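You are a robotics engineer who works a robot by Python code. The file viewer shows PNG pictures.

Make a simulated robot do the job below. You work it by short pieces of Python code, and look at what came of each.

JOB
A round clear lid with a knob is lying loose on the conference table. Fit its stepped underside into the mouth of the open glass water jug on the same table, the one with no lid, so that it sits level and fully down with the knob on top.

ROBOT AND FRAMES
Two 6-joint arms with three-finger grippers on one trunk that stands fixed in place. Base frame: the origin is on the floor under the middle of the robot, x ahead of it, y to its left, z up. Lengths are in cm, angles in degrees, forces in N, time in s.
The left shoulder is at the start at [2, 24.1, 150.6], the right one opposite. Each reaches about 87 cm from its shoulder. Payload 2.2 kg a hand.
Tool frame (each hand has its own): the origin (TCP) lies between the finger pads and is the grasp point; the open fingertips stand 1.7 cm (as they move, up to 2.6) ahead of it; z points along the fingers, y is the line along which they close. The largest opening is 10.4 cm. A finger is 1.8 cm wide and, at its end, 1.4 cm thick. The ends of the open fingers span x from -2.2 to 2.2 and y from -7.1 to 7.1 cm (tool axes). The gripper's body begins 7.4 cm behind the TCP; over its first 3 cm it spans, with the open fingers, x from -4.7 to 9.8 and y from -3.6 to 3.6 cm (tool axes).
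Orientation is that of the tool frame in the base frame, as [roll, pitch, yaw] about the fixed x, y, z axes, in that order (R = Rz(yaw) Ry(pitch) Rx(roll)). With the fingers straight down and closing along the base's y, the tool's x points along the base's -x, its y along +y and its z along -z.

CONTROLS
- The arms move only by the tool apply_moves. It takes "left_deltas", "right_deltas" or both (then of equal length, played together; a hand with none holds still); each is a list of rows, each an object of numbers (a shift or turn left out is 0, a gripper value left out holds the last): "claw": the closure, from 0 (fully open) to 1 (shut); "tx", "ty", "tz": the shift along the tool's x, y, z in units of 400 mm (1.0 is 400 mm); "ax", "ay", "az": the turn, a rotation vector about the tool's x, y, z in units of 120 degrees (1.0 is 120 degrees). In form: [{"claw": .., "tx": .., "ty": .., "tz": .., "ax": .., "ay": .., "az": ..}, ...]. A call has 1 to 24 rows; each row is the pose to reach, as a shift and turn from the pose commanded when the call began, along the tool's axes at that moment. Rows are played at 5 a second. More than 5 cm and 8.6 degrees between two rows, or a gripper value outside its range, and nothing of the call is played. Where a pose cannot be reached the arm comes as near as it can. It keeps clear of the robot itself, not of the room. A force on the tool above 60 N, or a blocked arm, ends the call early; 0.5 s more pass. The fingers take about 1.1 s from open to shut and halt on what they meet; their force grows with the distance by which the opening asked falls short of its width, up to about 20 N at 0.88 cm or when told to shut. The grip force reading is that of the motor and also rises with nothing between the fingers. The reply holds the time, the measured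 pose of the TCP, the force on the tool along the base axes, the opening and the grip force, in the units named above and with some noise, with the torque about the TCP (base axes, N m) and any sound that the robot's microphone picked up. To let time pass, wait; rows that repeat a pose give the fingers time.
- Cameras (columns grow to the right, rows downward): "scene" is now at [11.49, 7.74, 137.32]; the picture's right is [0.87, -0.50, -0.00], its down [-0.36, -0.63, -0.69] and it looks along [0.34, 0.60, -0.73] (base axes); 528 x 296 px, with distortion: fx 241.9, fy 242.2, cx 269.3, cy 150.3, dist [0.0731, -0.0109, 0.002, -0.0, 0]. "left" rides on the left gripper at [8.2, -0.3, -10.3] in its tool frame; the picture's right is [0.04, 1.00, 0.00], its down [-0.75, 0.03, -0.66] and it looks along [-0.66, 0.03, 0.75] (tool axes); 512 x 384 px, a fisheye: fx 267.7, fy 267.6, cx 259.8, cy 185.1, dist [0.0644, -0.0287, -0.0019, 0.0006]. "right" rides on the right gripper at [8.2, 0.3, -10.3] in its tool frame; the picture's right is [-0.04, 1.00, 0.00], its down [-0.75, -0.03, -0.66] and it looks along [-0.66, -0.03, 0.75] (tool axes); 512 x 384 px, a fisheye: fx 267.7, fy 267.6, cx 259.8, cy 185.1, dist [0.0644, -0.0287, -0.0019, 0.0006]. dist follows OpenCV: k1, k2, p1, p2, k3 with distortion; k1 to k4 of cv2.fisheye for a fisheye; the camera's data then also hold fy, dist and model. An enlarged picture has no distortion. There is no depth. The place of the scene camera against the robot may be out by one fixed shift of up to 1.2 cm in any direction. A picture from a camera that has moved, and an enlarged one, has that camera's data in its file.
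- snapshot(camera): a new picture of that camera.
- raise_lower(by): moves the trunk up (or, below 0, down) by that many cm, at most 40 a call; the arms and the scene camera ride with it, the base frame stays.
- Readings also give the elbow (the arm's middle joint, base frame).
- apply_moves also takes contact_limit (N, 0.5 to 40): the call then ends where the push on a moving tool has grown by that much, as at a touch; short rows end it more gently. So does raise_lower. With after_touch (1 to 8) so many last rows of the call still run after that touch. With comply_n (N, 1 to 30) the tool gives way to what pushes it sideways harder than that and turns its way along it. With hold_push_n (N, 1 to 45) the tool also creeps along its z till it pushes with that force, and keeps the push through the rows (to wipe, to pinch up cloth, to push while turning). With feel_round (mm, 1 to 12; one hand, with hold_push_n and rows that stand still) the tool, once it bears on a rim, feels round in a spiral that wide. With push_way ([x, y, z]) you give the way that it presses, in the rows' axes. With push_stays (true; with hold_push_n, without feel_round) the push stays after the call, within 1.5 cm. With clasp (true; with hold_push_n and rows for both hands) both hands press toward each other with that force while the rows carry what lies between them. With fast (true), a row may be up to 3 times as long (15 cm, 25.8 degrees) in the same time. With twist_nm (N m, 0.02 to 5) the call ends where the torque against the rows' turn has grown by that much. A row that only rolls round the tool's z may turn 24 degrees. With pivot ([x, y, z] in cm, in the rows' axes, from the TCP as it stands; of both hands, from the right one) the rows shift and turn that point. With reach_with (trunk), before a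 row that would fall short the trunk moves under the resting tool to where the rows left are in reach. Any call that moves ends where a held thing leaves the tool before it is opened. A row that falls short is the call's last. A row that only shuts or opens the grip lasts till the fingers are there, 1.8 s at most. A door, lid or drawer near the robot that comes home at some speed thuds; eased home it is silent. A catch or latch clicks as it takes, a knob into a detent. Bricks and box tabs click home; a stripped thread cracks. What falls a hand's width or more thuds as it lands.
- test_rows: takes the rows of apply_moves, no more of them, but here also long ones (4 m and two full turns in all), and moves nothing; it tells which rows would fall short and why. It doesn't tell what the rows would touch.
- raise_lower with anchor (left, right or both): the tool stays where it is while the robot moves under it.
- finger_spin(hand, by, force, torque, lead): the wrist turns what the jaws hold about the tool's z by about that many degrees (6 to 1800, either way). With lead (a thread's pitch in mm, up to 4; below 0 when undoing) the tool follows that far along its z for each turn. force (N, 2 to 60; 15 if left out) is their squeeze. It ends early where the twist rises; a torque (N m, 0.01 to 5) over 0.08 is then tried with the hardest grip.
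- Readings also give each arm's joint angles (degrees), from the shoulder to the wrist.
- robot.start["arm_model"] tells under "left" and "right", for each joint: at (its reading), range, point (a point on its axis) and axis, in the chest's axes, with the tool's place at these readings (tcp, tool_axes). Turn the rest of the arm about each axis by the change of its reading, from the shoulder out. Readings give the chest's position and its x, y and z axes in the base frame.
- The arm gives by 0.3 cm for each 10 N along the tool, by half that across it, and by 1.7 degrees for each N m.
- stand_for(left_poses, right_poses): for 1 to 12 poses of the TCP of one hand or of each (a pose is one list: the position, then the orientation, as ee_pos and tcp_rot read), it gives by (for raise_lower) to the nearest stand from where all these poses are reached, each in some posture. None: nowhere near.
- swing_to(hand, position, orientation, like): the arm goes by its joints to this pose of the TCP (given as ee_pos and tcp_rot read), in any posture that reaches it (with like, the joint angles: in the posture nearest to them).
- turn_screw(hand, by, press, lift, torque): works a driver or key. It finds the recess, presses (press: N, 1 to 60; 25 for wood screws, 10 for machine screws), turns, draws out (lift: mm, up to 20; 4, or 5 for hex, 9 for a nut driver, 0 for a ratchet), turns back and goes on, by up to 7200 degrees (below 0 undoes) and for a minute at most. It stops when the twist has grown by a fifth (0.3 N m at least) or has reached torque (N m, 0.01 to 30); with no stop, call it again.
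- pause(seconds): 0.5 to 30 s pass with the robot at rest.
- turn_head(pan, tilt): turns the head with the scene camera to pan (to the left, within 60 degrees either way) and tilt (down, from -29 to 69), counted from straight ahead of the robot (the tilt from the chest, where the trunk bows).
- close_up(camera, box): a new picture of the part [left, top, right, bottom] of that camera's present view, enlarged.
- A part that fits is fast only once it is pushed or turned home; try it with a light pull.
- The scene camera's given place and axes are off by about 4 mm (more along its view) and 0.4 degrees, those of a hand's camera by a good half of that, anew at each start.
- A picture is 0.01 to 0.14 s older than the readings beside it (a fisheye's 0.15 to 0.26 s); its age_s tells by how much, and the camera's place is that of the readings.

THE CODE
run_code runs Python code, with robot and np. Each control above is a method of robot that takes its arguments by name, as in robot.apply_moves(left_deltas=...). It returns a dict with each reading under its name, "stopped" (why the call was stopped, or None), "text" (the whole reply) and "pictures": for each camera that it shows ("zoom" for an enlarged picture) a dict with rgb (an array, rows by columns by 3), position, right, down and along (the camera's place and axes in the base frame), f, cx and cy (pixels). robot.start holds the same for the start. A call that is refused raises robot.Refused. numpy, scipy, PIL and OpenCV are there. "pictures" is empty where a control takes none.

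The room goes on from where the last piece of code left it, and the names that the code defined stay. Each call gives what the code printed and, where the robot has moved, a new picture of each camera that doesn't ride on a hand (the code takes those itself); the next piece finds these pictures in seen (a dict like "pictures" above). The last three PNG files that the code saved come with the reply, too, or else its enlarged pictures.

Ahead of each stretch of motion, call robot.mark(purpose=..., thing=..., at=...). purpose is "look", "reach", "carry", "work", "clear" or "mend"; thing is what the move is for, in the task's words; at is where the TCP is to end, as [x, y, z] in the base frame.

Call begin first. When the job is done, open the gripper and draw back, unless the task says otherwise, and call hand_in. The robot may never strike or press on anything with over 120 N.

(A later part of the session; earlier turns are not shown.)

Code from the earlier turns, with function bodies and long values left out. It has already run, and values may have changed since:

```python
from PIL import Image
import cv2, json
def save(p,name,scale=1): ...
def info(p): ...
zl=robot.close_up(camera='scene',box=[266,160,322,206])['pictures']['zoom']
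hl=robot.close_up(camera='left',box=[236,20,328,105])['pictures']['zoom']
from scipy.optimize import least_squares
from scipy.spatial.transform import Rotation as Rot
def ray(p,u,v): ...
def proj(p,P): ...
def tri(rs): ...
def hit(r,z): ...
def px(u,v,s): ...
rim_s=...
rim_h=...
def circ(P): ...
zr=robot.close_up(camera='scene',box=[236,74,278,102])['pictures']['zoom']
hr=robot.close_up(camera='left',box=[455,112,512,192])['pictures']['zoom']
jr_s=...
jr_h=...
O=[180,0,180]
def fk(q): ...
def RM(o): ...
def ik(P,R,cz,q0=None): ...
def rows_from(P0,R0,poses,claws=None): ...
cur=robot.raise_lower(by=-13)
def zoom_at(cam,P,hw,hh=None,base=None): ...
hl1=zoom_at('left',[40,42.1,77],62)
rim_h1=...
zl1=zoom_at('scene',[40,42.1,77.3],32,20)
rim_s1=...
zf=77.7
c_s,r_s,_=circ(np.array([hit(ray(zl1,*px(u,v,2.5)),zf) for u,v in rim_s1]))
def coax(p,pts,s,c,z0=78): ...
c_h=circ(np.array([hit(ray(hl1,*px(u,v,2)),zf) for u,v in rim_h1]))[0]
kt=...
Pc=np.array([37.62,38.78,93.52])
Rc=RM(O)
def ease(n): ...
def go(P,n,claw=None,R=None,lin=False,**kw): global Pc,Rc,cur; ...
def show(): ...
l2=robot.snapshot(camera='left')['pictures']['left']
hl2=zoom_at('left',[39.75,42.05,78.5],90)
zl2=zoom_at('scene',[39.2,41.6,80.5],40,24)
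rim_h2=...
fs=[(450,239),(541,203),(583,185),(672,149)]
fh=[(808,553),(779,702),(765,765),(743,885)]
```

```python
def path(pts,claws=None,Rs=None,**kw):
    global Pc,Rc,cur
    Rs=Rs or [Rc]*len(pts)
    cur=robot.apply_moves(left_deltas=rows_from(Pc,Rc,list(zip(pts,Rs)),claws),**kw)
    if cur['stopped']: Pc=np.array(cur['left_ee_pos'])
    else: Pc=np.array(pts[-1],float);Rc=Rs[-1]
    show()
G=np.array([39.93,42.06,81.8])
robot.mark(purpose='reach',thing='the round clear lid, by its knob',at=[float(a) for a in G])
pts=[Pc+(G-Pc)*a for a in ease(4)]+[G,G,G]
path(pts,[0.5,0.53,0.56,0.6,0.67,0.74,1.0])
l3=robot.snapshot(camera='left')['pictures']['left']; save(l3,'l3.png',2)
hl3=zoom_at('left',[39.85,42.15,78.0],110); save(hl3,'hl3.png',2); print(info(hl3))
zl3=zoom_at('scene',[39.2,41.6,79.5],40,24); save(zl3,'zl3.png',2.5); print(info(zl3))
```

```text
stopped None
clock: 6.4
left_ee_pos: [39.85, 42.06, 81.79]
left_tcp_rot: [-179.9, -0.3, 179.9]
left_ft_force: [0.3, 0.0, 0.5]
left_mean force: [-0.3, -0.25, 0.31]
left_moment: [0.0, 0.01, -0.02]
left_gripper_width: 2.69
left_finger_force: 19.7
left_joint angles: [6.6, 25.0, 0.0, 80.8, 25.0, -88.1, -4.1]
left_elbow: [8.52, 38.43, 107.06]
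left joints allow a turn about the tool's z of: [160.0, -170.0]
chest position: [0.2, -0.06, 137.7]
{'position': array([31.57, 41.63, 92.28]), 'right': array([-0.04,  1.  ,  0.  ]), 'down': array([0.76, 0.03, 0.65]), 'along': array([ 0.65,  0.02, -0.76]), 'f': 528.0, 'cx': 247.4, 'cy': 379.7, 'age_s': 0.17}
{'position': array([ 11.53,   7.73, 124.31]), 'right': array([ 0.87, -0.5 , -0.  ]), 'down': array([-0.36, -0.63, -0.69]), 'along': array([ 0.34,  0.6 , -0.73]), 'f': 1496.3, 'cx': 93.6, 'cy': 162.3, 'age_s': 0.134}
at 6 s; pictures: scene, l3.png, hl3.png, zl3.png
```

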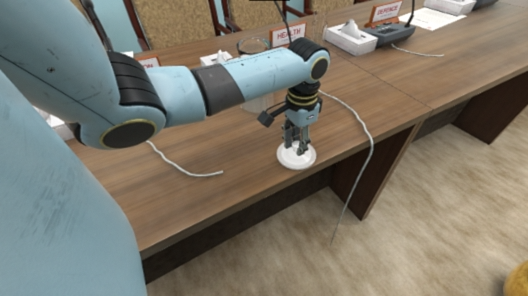

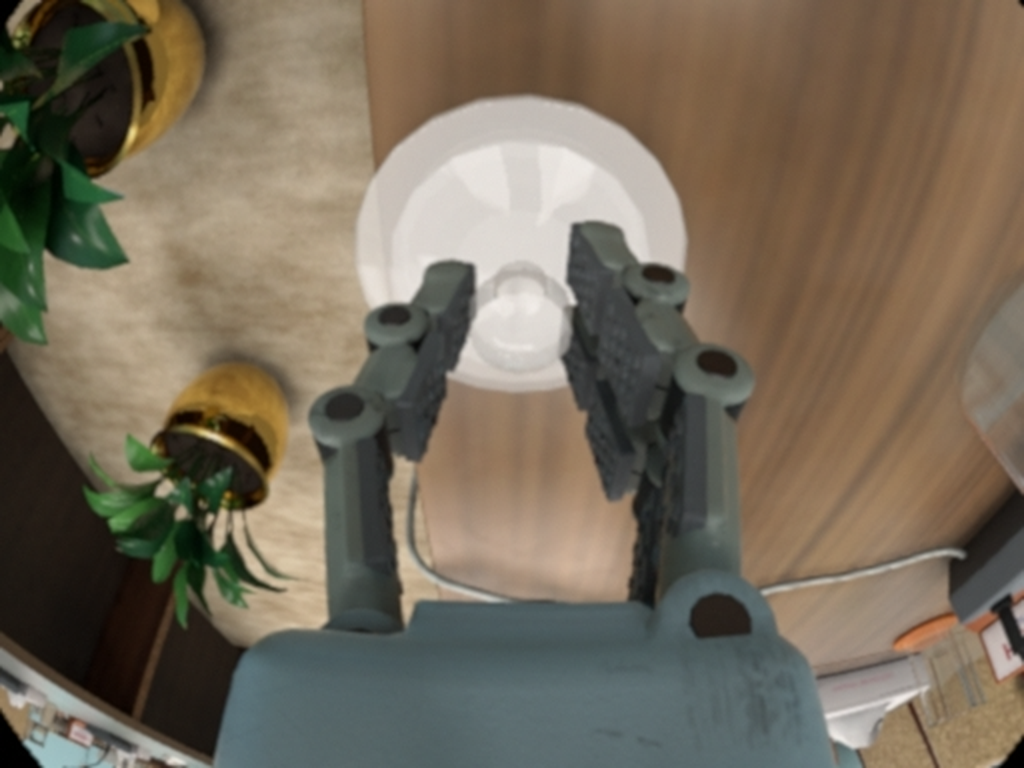

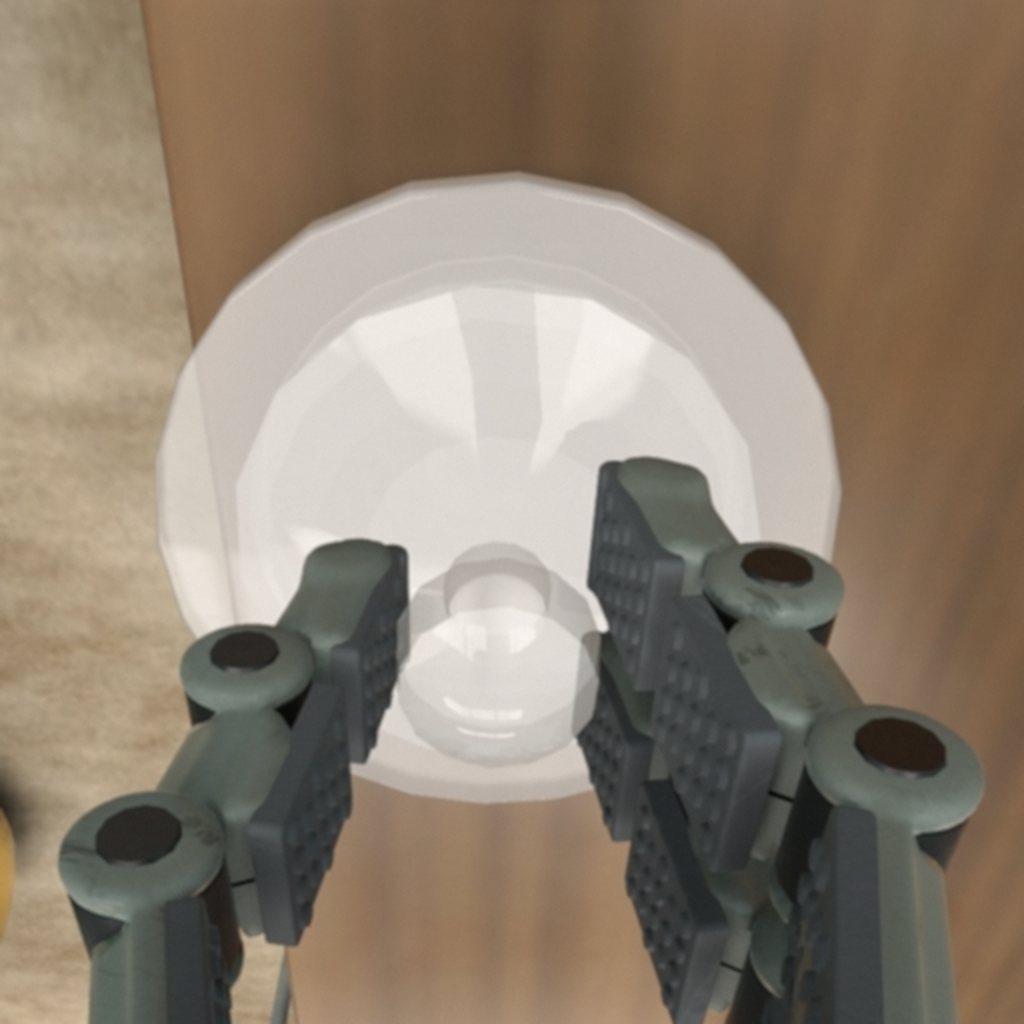

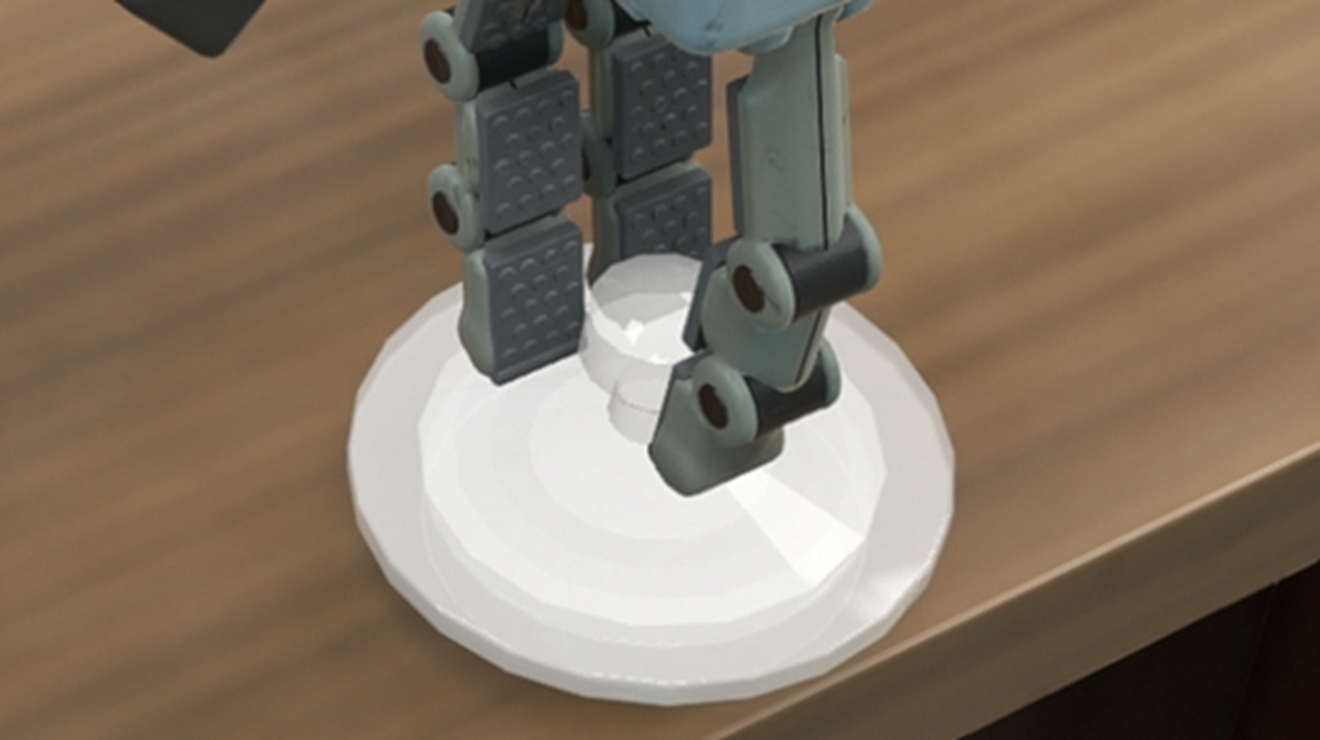

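```python
zr3=zoom_at('scene',[42,69.2,94.5],26,16); save(zr3,'zr3.png',2.5); print(info(zr3))
zm3=robot.close_up(camera='scene',box=[180,0,340,90])['pictures']['zoom']; save(zm3,'zm3.png',2.5)
rim_h3=[(155,470),(180,372),(229,294),(308,227),(408,183),(518,171),(626,194),(714,242),(783,314),(826,404),(841,490),(570,797),(492,803),(412,797),(195,638),(160,545)]
for z in (77.5,77.75,78,78.5):
    print(z,circ(np.array([hit(ray(hl3,*px(u,v,2)),z) for u,v in rim_h3])))
```

```text
{'position': array([ 11.53,   7.73, 124.31]), 'right': array([ 0.87, -0.5 , -0.  ]), 'down': array([-0.36, -0.63, -0.69]), 'along': array([ 0.34,  0.6 , -0.73]), 'f': 2302.1, 'cx': 407.8, 'cy': 1127.7, 'age_s': 0.134}
77.5 (array([40.03, 41.99]), np.float64(5.367084297864114), np.float64(0.04613614759019841))
77.75 (array([39.89, 41.98]), np.float64(5.276301410552274), np.float64(0.045355766203354034))
78 (array([39.75, 41.98]), np.float64(5.185518523240645), np.float64(0.04457538481651057))
78.5 (array([39.46, 41.97]), np.float64(5.003952748617498), np.float64(0.04301462204282294))
at 6 s; pictures: zr3.png, zm3.png
```

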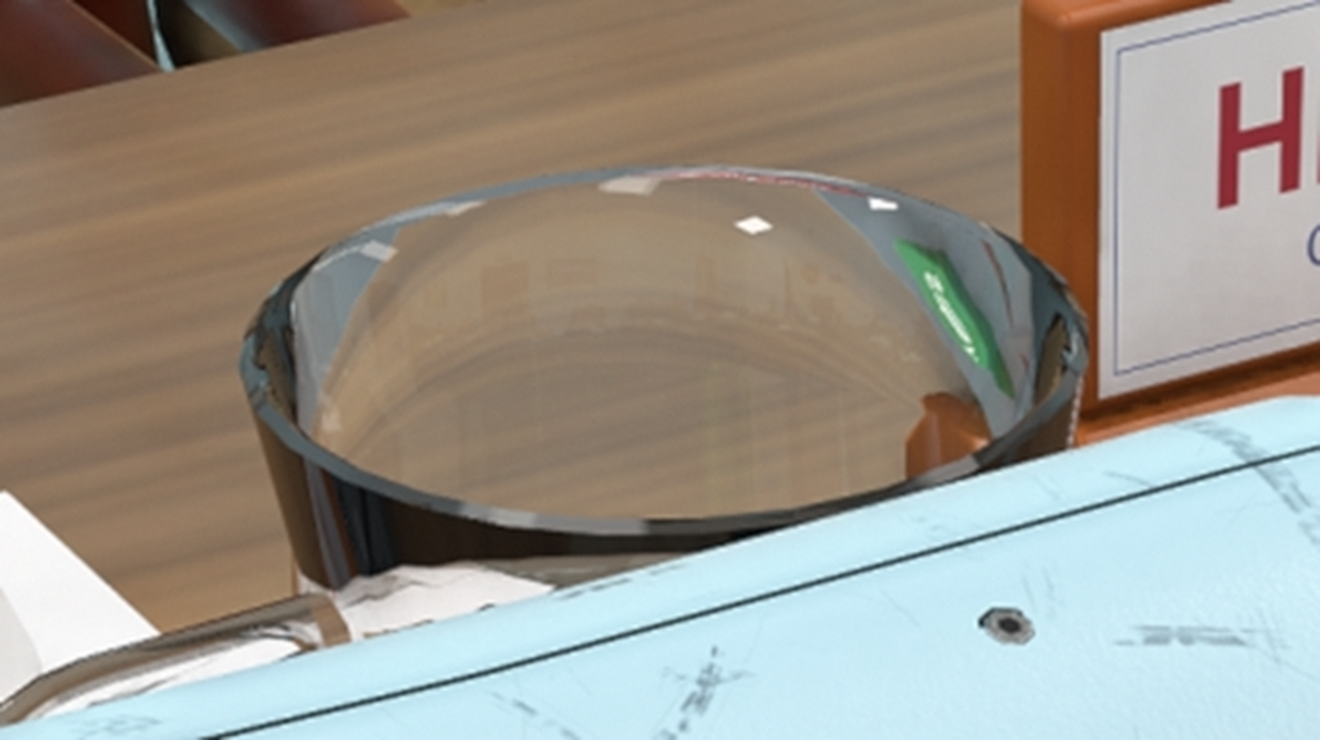

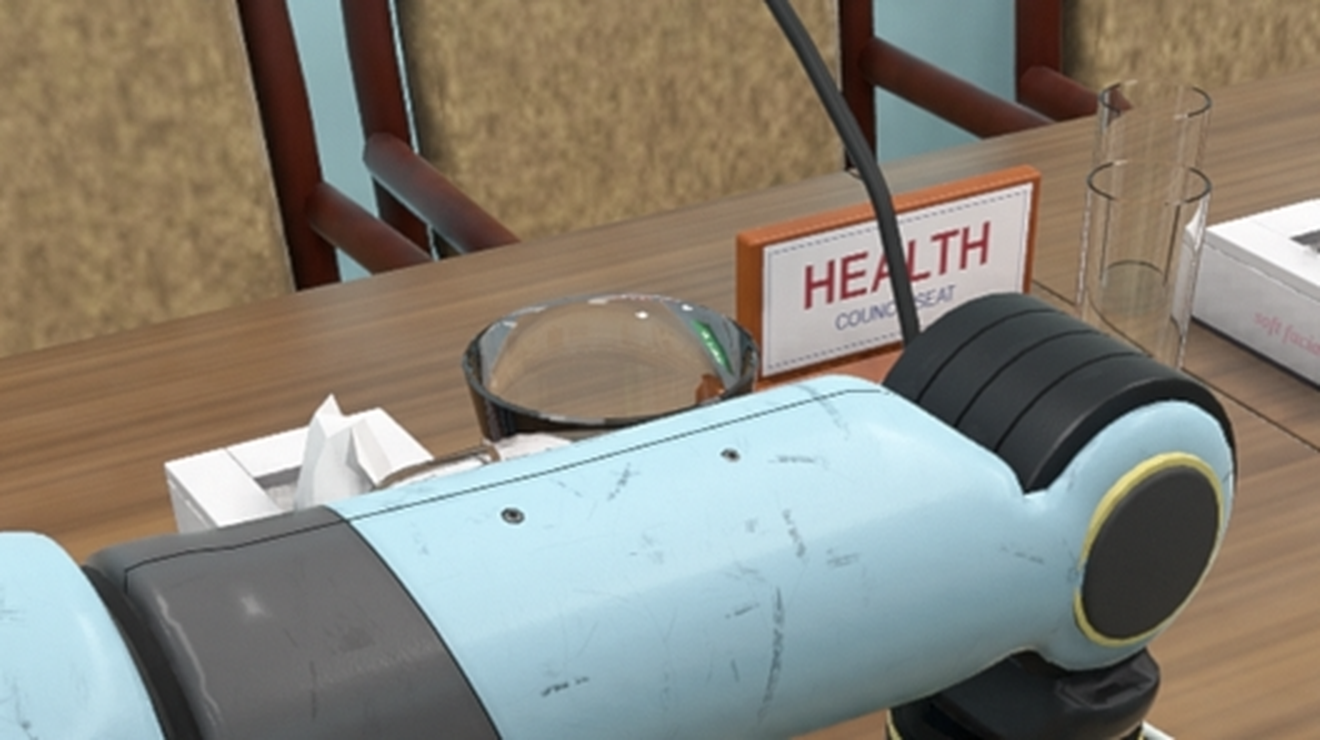

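```python
jr_s3=[(239,365),(250,325),(282,283),(335,245),(420,208),(510,183),(600,170),(700,166),(800,171),(900,192),(985,223),(1045,263),(1078,305),(1089,345),(1078,390),(1040,430),(978,467),(790,522),(720,531),(645,534),(535,529),(435,511),(350,481),(285,443),(252,405)]
for z in np.arange(93.5,97.1,.5):
    print(z,*[np.round(np.r_[c[0],c[1],c[2]],2) for c in (circ(np.array([hit(ray(p,*px(u,v,s)),z) for u,v in pts])) for p,pts,s in ((zr,jr_s,2.5),(zr3,jr_s3,2.5),(hr,jr_h,2)))])
def bez(cp,n):
    cp=np.array(cp,float); t=np.linspace(0,1,400)[:,None]
    B=(1-t)**3*cp[0]+3*(1-t)**2*t*cp[1]+3*(1-t)*t**2*cp[2]+t**3*cp[3]
    L=np.r_[0,np.cumsum(np.linalg.norm(np.diff(B,axis=0),axis=1))]
    return [np.array([np.interp(a*L[-1],L,B[:,k]) for k in range(3)]) for a in ease(n)]
W=[41.6,59.5,105.5]
pts=bez([Pc,Pc+[0,0,15],[40.6,47,105.5],W],16)
print(np.array(pts))
print(robot.test_rows(left_deltas=rows_from(Pc,Rc,[(p,Rc) for p in pts+[[42.3,69.3,104],[42.3,69.3,98]]]))['text'])
```

```text
93.5 [42.81 70.84  5.16  0.02] [43.34 72.05  5.29  0.04] [43.35 71.89  5.52  0.03]
94.0 [42.45 70.12  5.1   0.02] [42.82 71.    5.2   0.04] [43.05 71.18  5.4   0.03]
94.5 [42.09 69.4   5.04  0.02] [42.31 69.96  5.11  0.04] [42.75 70.46  5.29  0.02]
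95.0 [41.74 68.68  4.98  0.02] [41.79 68.92  5.03  0.04] [42.45 69.75  5.17  0.02]
95.5 [41.38 67.96  4.92  0.02] [41.28 67.87  4.94  0.04] [42.14 69.04  5.05  0.02]
96.0 [41.02 67.24  4.86  0.02] [40.76 66.83  4.86  0.04] [41.84 68.32  4.93  0.02]
96.5 [40.66 66.52  4.8   0.02] [40.24 65.79  4.77  0.04] [41.54 67.61  4.82  0.02]
97.0 [40.31 65.8   4.75  0.02] [39.73 64.74  4.69  0.04] [41.23 66.9   4.7   0.02]
[[ 39.93  42.06  82.18]
 [ 39.93  42.08  83.25]
 [ 39.94  42.14  84.91]
 [ 39.96  42.29  87.06]
 [ 40.    42.6   89.58]
 [ 40.07  43.15  92.37]
 [ 40.17  44.04  95.28]
 [ 40.31  45.37  98.12]
 [ 40.5   47.18 100.67]
 [ 40.72  49.43 102.7 ]
 [ 40.95  51.9  104.09]
 [ 41.17  54.3  104.9 ]
 [ 41.35  56.41 105.3 ]
 [ 41.48  58.06 105.46]
 [ 41.57  59.12 105.5 ]
 [ 41.6   59.5  105.5 ]]
every row is in reach
at 6 s; pictures: scene
```

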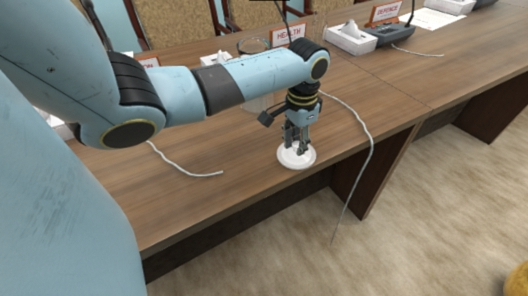

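```python
robot.mark(purpose='carry',thing='the round clear lid, into the mouth of the open glass jug',at=[42.1,68.9,99.6])
W=[41.5,59.0,105.3]
pts=bez([Pc,Pc+[0,0,15],[40.6,47,105.3],W],16)
path(pts)
l4=robot.snapshot(camera='left')['pictures']['left']; save(l4,'l4.png',2)
hl4=zoom_at('left',Pc+[0,0,-3.8],110); save(hl4,'hl4.png',2); print(info(hl4))
hr4=zoom_at('left',[42.1,68.9,95.5],75); save(hr4,'hr4.png',2); print(info(hr4))
```

```text
stopped None
clock: 10.1
left_ee_pos: [41.51, 58.87, 105.32]
left_tcp_rot: [180.0, -0.2, 179.9]
left_ft_force: [0.4, -0.3, 0.0]
left_moment: [0.0, 0.0, 0.0]
left_gripper_width: 2.69
left_finger_force: 20.0
left_joint angles: [18.2, 57.1, 0.0, 82.5, 55.4, -103.6, -6.6]
left_elbow: [10.78, 52.98, 120.6]
left joints allow a turn about the tool's z of: [160.0, -170.0]
chest position: [0.22, -0.03, 137.7]
{'position': array([ 33.15,  58.65, 115.78]), 'right': array([-0.04,  1.  ,  0.  ]), 'down': array([0.75, 0.03, 0.66]), 'along': array([ 0.65,  0.02, -0.76]), 'f': 528.0, 'cx': 255.3, 'cy': 379.2, 'age_s': 0.184}
{'position': array([ 33.15,  58.65, 115.78]), 'right': array([-0.04,  1.  ,  0.  ]), 'down': array([0.75, 0.03, 0.66]), 'along': array([ 0.65,  0.02, -0.76]), 'f': 651.5, 'cx': -96.1, 'cy': 491.1, 'age_s': 0.184}
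at 10 s; pictures: scene, l4.png, hl4.png, hr4.png
```

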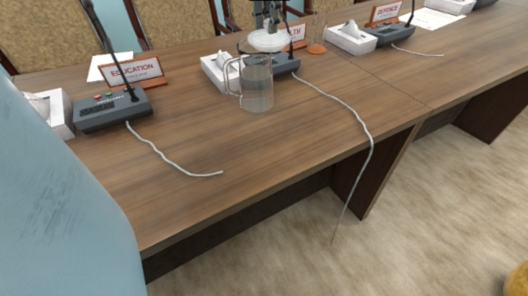

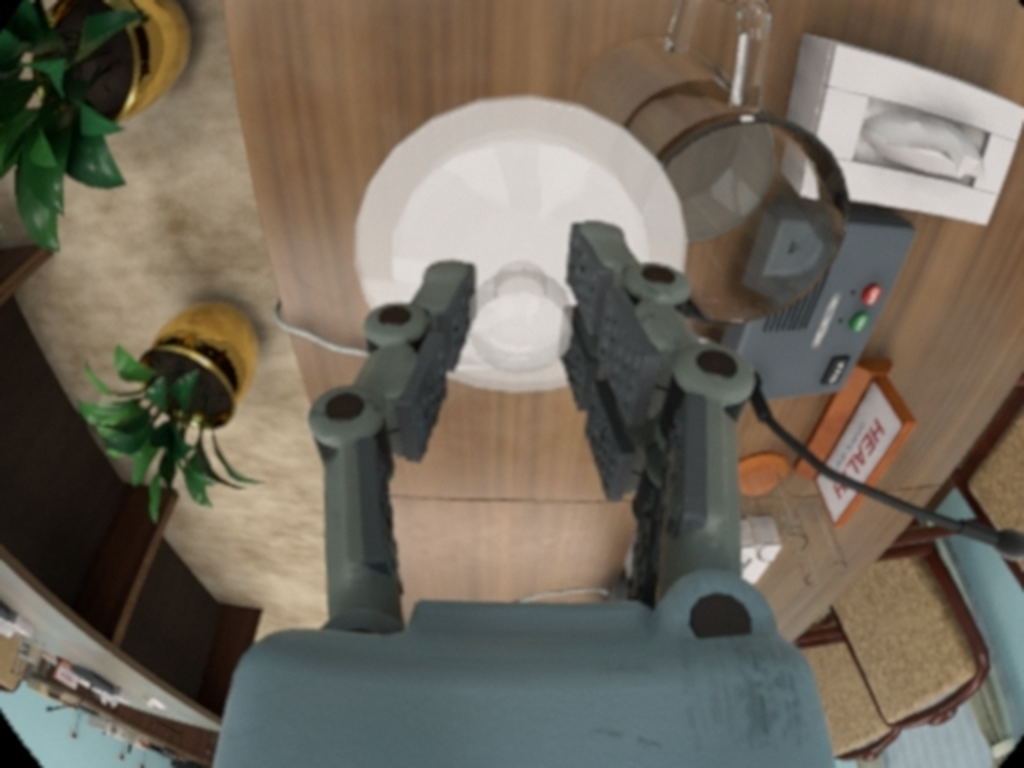

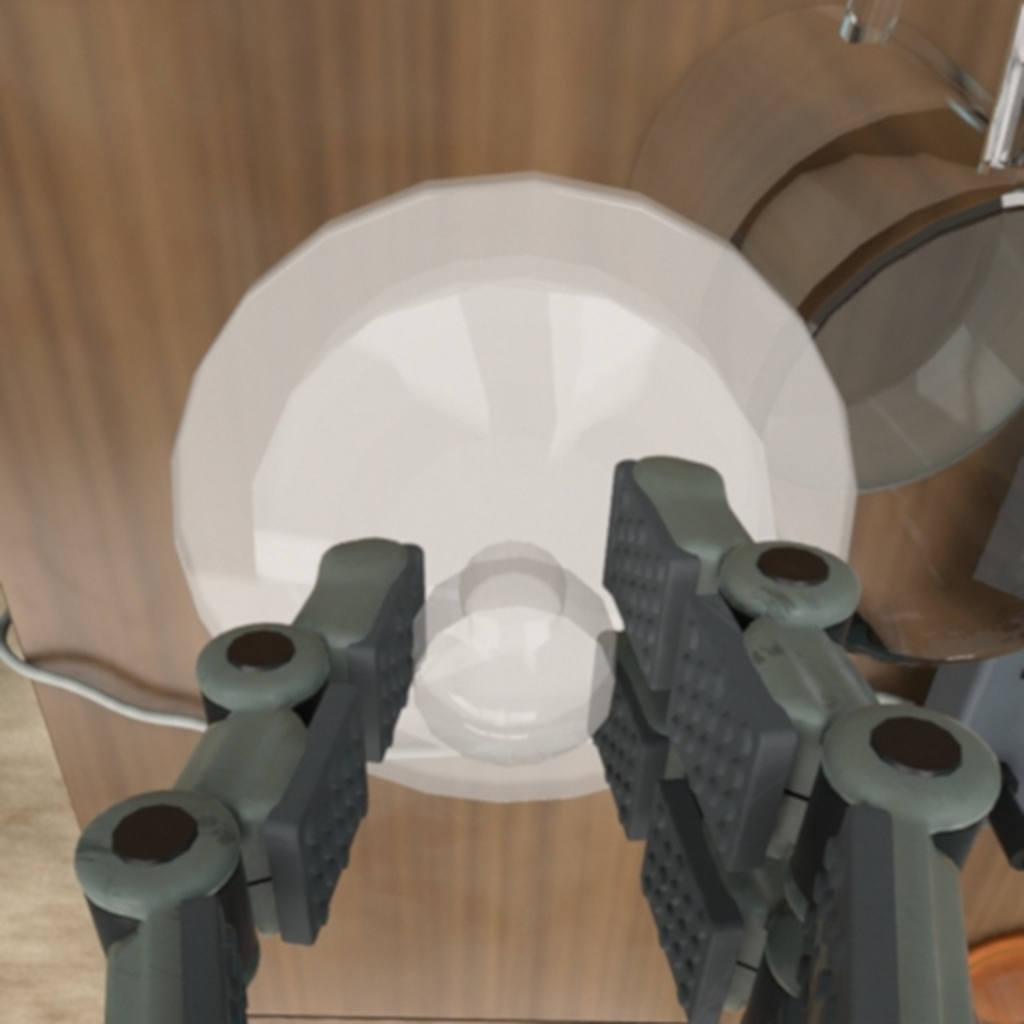

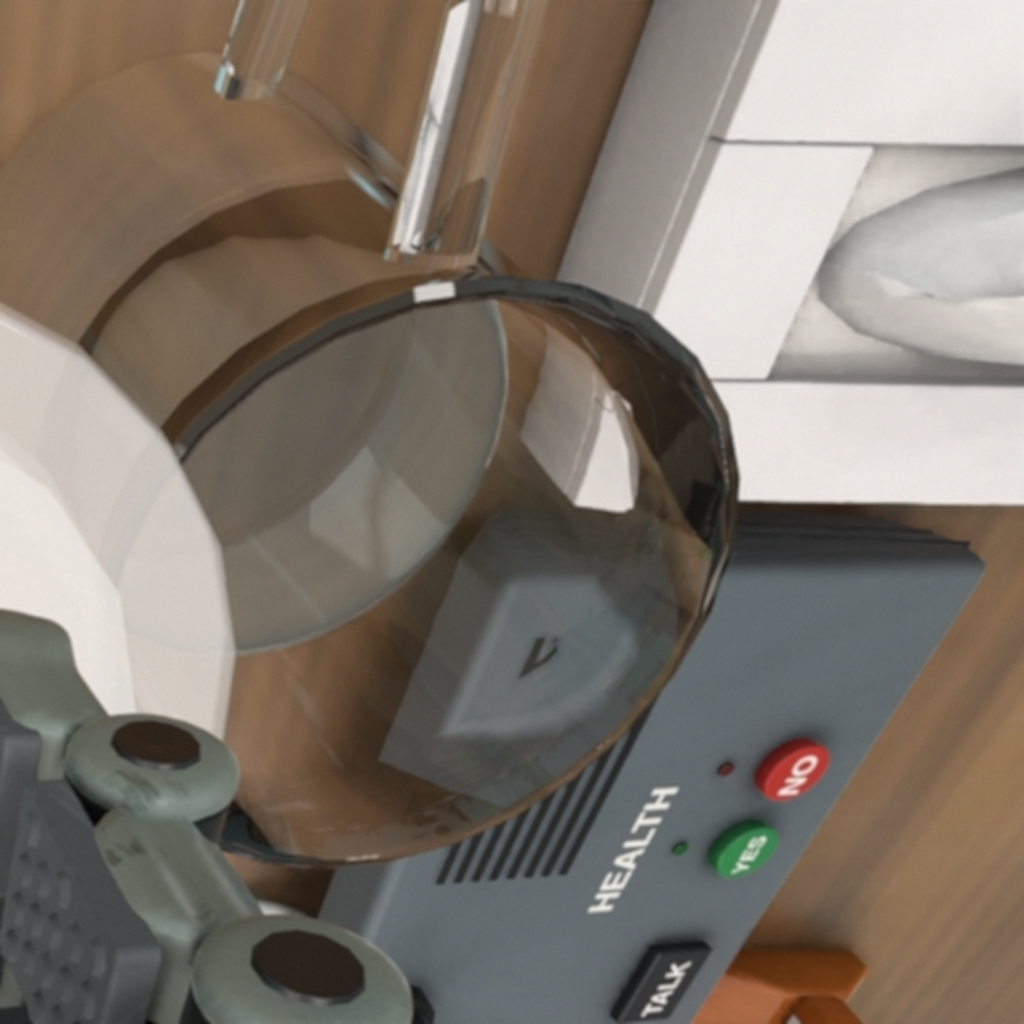

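```python
jr_4=[(175,443),(215,397),(270,354),(335,315),(413,287),(460,279),(520,277),(580,285),(640,309),(690,350),(722,402),(738,470),(735,535),(715,600),(680,668),(635,728),(575,780),(505,823),(435,850),(360,864),(290,864),(230,852)]
for z in np.arange(94.5,96.6,.25):
    print(z,*[np.round(np.r_[c[0],c[1],c[2]],2) for c in (circ(np.array([hit(ray(p,*px(u,v,s)),z) for u,v in pts])) for p,pts,s in ((hr,jr_h,2),(hr4,jr_4,2)))])
rim_h4=[(171,470),(196,372),(244,294),(322,227),(423,183),(534,171),(642,194),(731,242),(799,314),(842,404),(857,490),(585,795),(505,802),(427,795),(210,635),(176,545)]
for dz in (3.8,3.95,4.1):
    print(dz,circ(np.array([hit(ray(hl4,*px(u,v,2)),105.3-dz) for u,v in rim_h4])))
zs4=robot.close_up(camera='scene',box=[222,18,306,66])['pictures']['zoom']; save(zs4,'zs4.png',2.5)
```

```text
94.5 [42.75 70.46  5.29  0.02] [42.82 69.34  5.36  0.04]
94.75 [42.6  70.11  5.23  0.02] [42.71 69.21  5.3   0.04]
95.0 [42.45 69.75  5.17  0.02] [42.6  69.09  5.24  0.04]
95.25 [42.29 69.39  5.11  0.02] [42.48 68.96  5.17  0.04]
95.5 [42.14 69.04  5.05  0.02] [42.37 68.84  5.11  0.03]
95.75 [41.99 68.68  4.99  0.02] [42.25 68.71  5.05  0.03]
96.0 [41.84 68.32  4.93  0.02] [42.14 68.58  4.98  0.03]
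96.25 [41.69 67.97  4.87  0.02] [42.03 68.46  4.92  0.03]
96.5 [41.54 67.61  4.82  0.02] [41.91 68.33  4.86  0.03]
3.8 (array([41.38, 59.01]), np.float64(5.191535782127067), np.float64(0.0433034963146703))
3.95 (array([41.47, 59.01]), np.float64(5.2460687210151535), np.float64(0.04375836497343822))
4.1 (array([41.56, 59.02]), np.float64(5.300601659902838), np.float64(0.04421323363220585))
at 10 s; pictures: zs4.png
```

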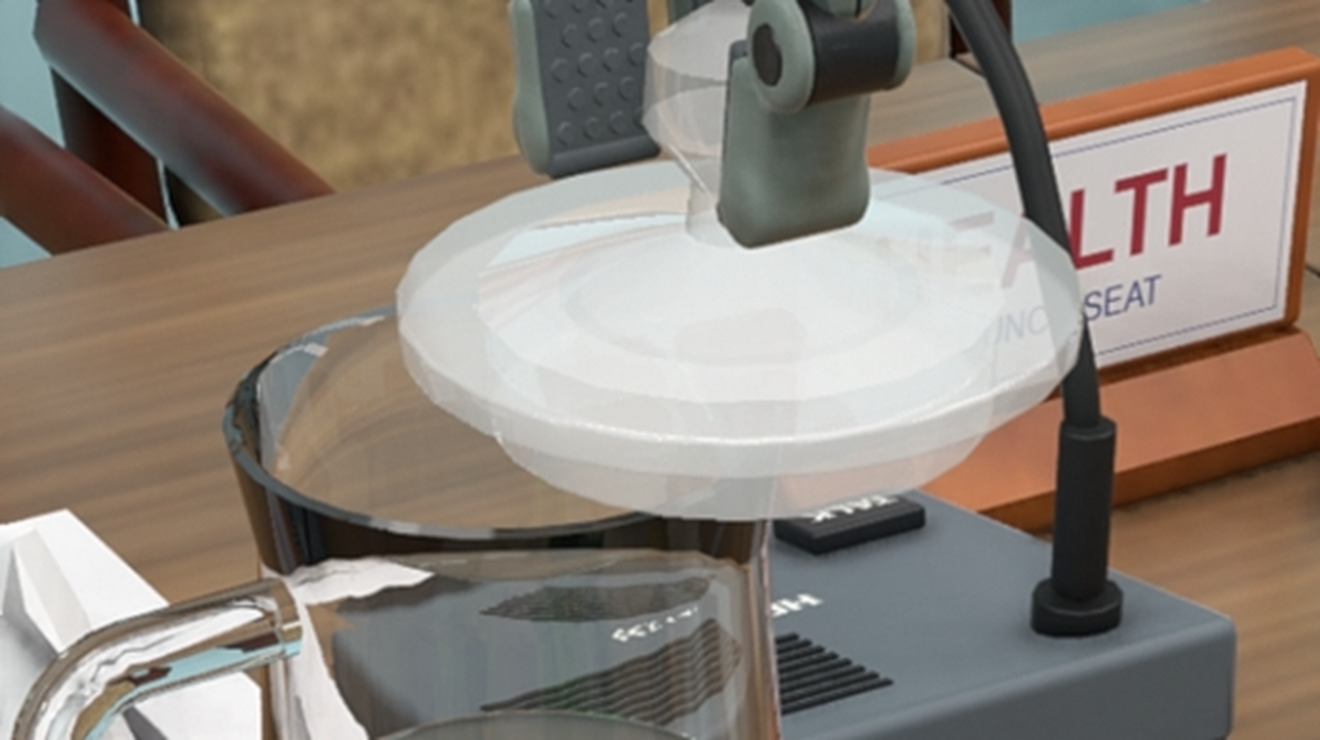

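```python
robot.mark(purpose='carry',thing='the round clear lid, into the mouth of the open glass jug',at=[42.3,68.7,99.8])
H=np.array([42.3,68.7,102.3])
pts=bez([Pc,Pc+[0.4,5,0],H+[0,0,3.0],H],9)
path(pts+[H])
l5=robot.snapshot(camera='left')['pictures']['left']
hl5=zoom_at('left',Pc+[0,0,-4.5],110); save(hl5,'hl5.png',2); print(info(hl5))
zs5=robot.close_up(camera='scene',box=[222,18,288,62])['pictures']['zoom']; save(zs5,'zs5.png',2.5)
```

```text
stopped None
clock: 12.6
left_ee_pos: [42.33, 68.69, 102.29]
left_tcp_rot: [180.0, -0.2, 179.9]
left_ft_force: [0.9, 0.9, -0.5]
left_moment: [0.03, 0.0, 0.04]
left_gripper_width: 2.69
left_finger_force: 19.9
left_joint angles: [31.8, 53.5, 0.0, 54.1, 43.8, -97.2, -28.5]
left_elbow: [15.39, 51.59, 121.86]
left joints allow a turn about the tool's z of: [140.0, -200.0]
chest position: [0.23, -0.03, 137.7]
{'position': array([ 33.95,  68.37, 112.8 ]), 'right': array([-0.04,  1.  ,  0.  ]), 'down': array([0.76, 0.03, 0.65]), 'along': array([ 0.65,  0.03, -0.76]), 'f': 523.7, 'cx': 257.9, 'cy': 391.0, 'age_s': 0.165}
at 13 s; pictures: scene, hl5.png, zs5.png
```

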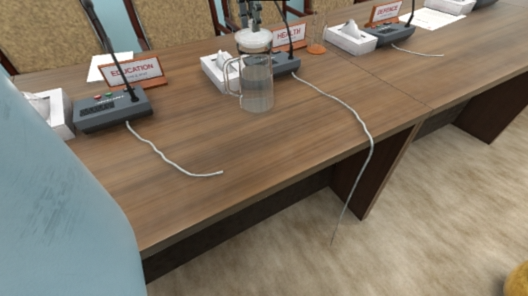

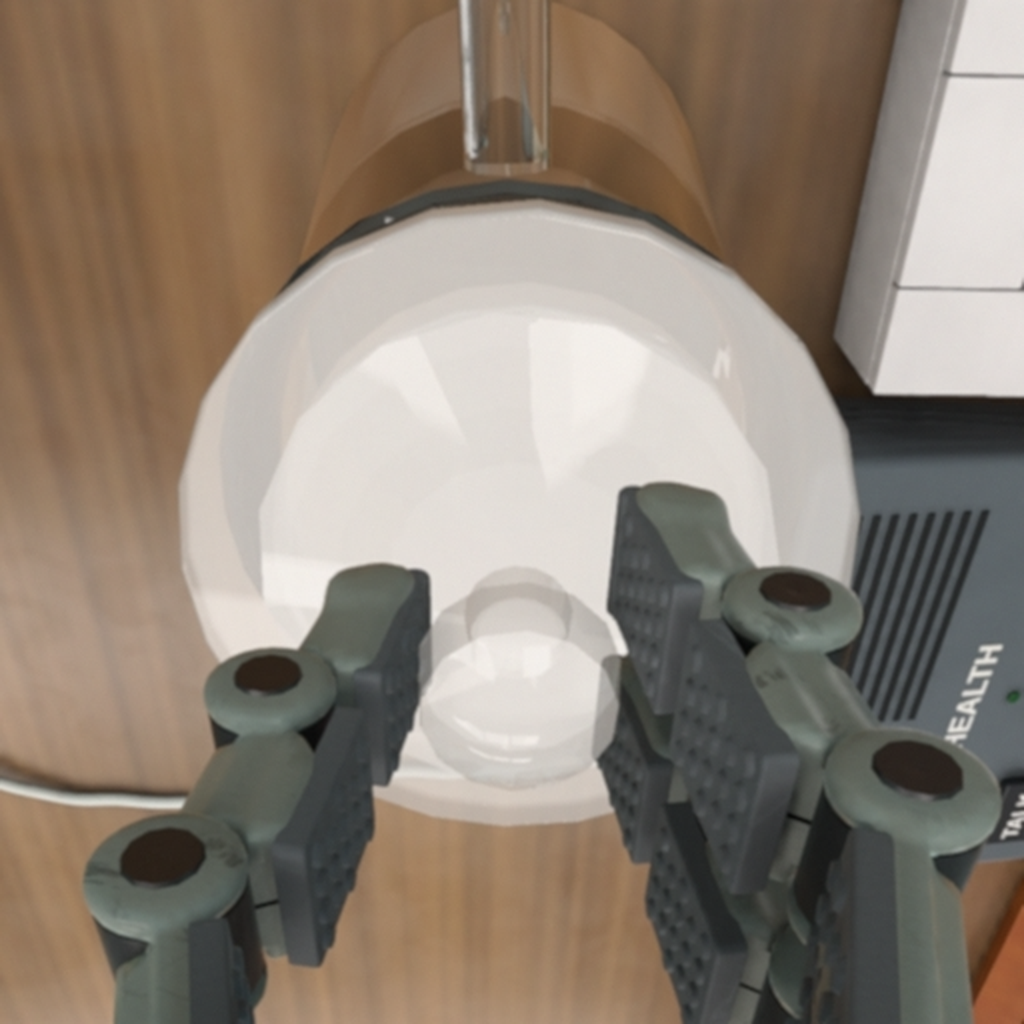

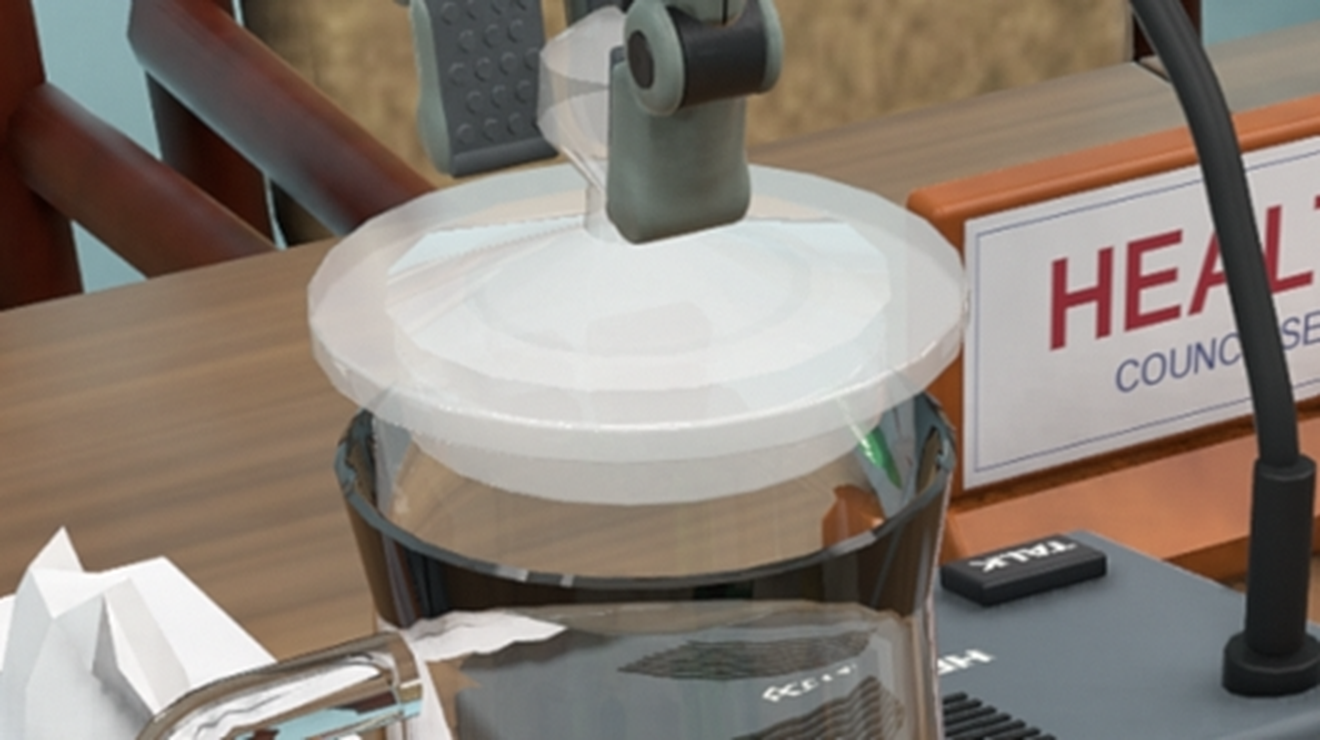

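```python
jr_5=[(219,450),(224,500),(240,370),(297,268),(340,234),(385,208),(450,187),(510,180),(570,185),(655,213),(715,256)]
rim_h5=[(179,495),(203,398),(251,321),(329,254),(429,210),(539,198),(646,221),(734,269),(802,340),(845,428),(859,515),(590,818),(512,825),(432,818),(217,662),(184,568)]
print('rim',[circ(np.array([hit(ray(hl5,*px(u,v,2)),z) for u,v in jr_5])) for z in (95.75,96)])
print('lid',circ(np.array([hit(ray(hl5,*px(u,v,2)),102.3-3.82) for u,v in rim_h5])))
def az(p,u,v,s):
    o,d=ray(p,*px(u,v,s)); return np.arctan2(d[1],d[0])
al=[az(zs5,307,305,2.5),az(zs5,971,295,2.5)]; aj=[az(zs5,335,465,2.5),az(zs5,957,447,2.5)]
print('lateral offset lid-jug (cm, + = left in picture)',(np.mean(al)-np.mean(aj))*67.5,'radii',np.diff(al)*-67.5/2,np.diff(aj)*-67.5/2)
```

```text
rim [(array([42.31, 68.69]), np.float64(5.064241220365572), np.float64(0.02291145737228427)), (array([42.19, 68.69]), np.float64(4.989985483996794), np.float64(0.022575512249521944))]
lid (array([42.17, 68.76]), np.float64(5.2036536658327455), np.float64(0.042372105412430555))
lateral offset lid-jug (cm, + = left in picture) -0.006210082752568513 radii [5.16] [4.97]
at 13 s; pictures: none, as the robot has not moved
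```

```python
robot.mark(purpose='carry',thing='the round clear lid, into the mouth of the open glass jug',at=[42.33,68.67,99.8])
zs=[101.9,101.4,100.95,100.6,100.35,100.15,100.0,99.85,99.7,99.55,99.4,99.25]
path([[42.33,68.67,z] for z in zs],contact_limit=5)
hl6=zoom_at('left',Pc+[0,0,-4.5],110); save(hl6,'hl6.png',2)
zs6=robot.close_up(camera='scene',box=[222,18,288,62])['pictures']['zoom']; save(zs6,'zs6.png',2.5)
```

```text
stopped stopped in row 8 (left hand): the force on the tool changed by as much as was asked; the commanded pose now lies on the row's line, as far along as the tool got
clock: 14.7
left_ee_pos: [42.31, 68.68, 100.42]
left_tcp_rot: [-179.9, 0.0, 180.0]
left_ft_force: [0.2, -0.3, 2.0]
left_moment: [-0.07, 0.0, -0.02]
left_gripper_width: 2.69
left_finger_force: 19.9
left_joint angles: [31.6, 52.3, 0.0, 51.9, 42.8, -94.8, -29.5]
left_elbow: [15.56, 51.41, 121.17]
left joints allow a turn about the tool's z of: [140.0, -200.0]
chest position: [0.21, -0.05, 137.7]
stopped in row 8 (left hand): the force on the tool changed by as much as was asked; the commanded pose now lies on the row's line, as far along as the tool got
at 15 s; pictures: scene, hl6.png, zs6.png
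```

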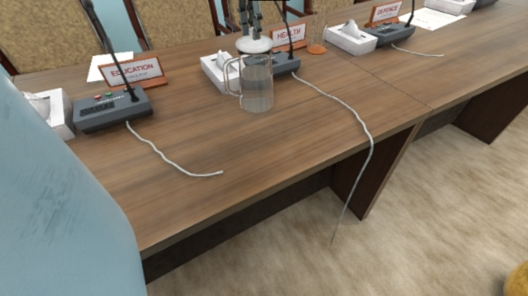

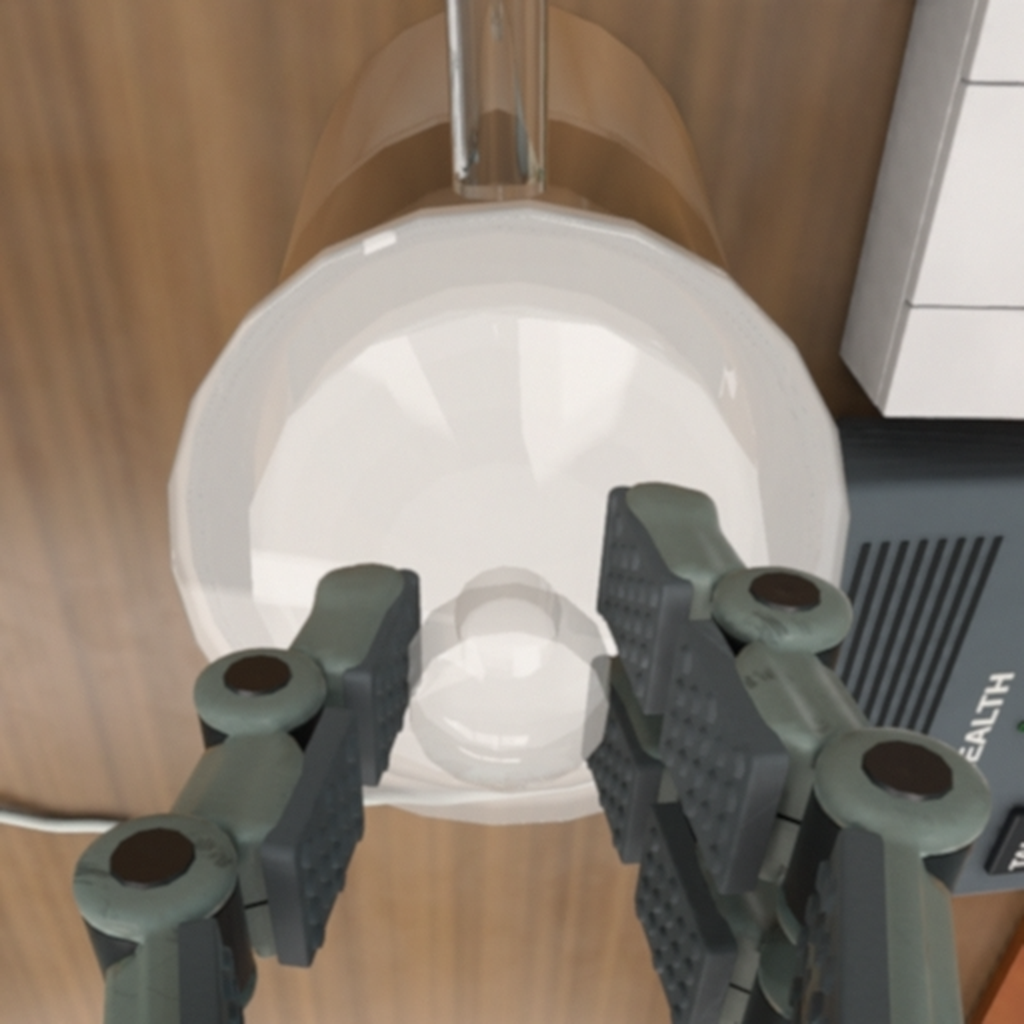

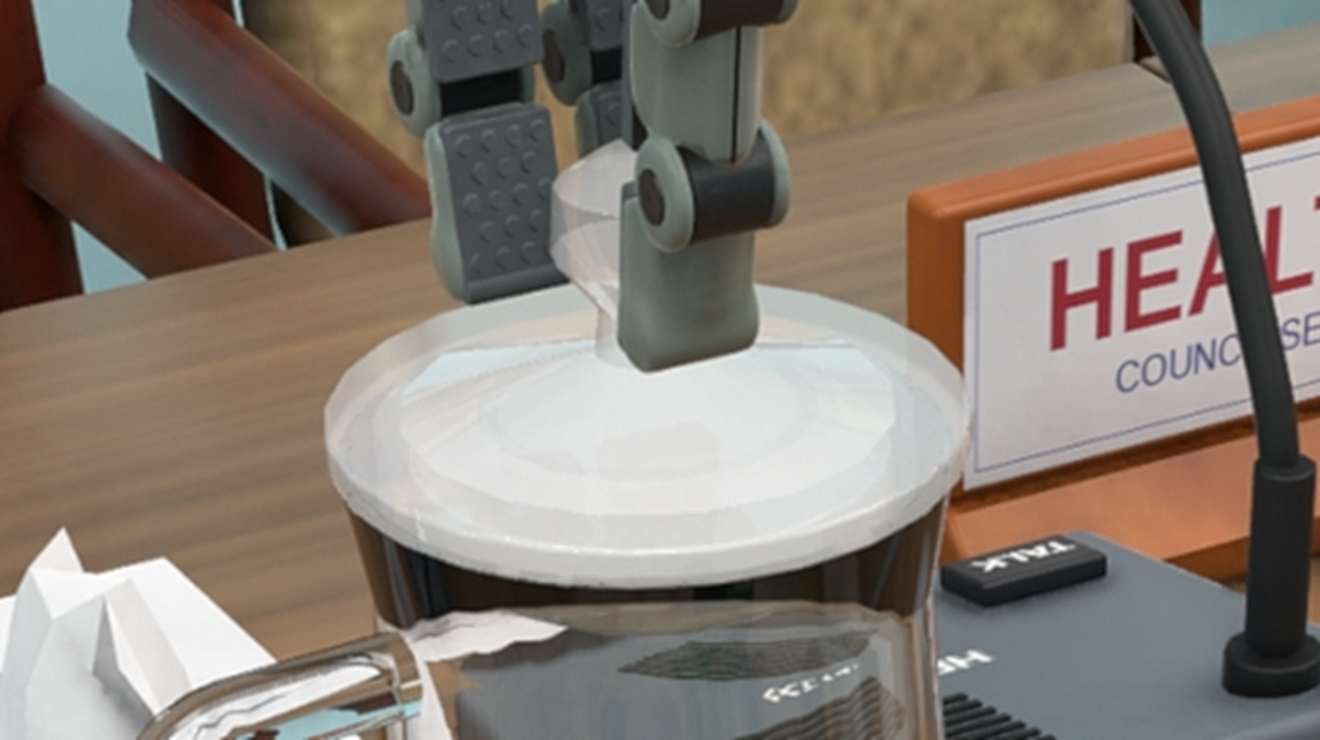

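```python
zr6=zoom_at('scene',[42,69.2,94.5],26,16); print(info(zr6))
c3,r3,_=circ(np.array([hit(ray(zr3,*px(u,v,2.5)),95.4) for u,v in jr_s3]))
def overlay(p,s,name,circles):
    im=np.array(Image.fromarray(p['rgb'].astype(np.uint8)).resize((int(p['rgb'].shape[1]*s),int(p['rgb'].shape[0]*s)),Image.LANCZOS))
    t=np.linspace(0,2*np.pi,48,endpoint=False)
    for c,z,r,col in circles:
        for u,v in proj(p,np.c_[c[0]+r*np.cos(t),c[1]+r*np.sin(t),np.full(48,z)]):
            cv2.circle(im,(int(round((u+.5)*s-.5)),int(round((v+.5)*s-.5))),2,col,-1)
    Image.fromarray(im).save(name)
save(zr6,'zr6.png',2.5)
overlay(zr6,2.5,'zr6o.png',[(c3,95.4,r3+0.19,(255,0,0)),(c3,95.9,r3+0.19,(0,0,255))])
```

```text
{'position': array([ 11.54,   7.74, 124.3 ]), 'right': array([ 0.87, -0.5 , -0.  ]), 'down': array([-0.36, -0.63, -0.69]), 'along': array([ 0.34,  0.6 , -0.73]), 'f': 2302.1, 'cx': 407.8, 'cy': 1127.7, 'age_s': 0.108}
at 15 s; pictures: zr6.png, zr6o.png
```

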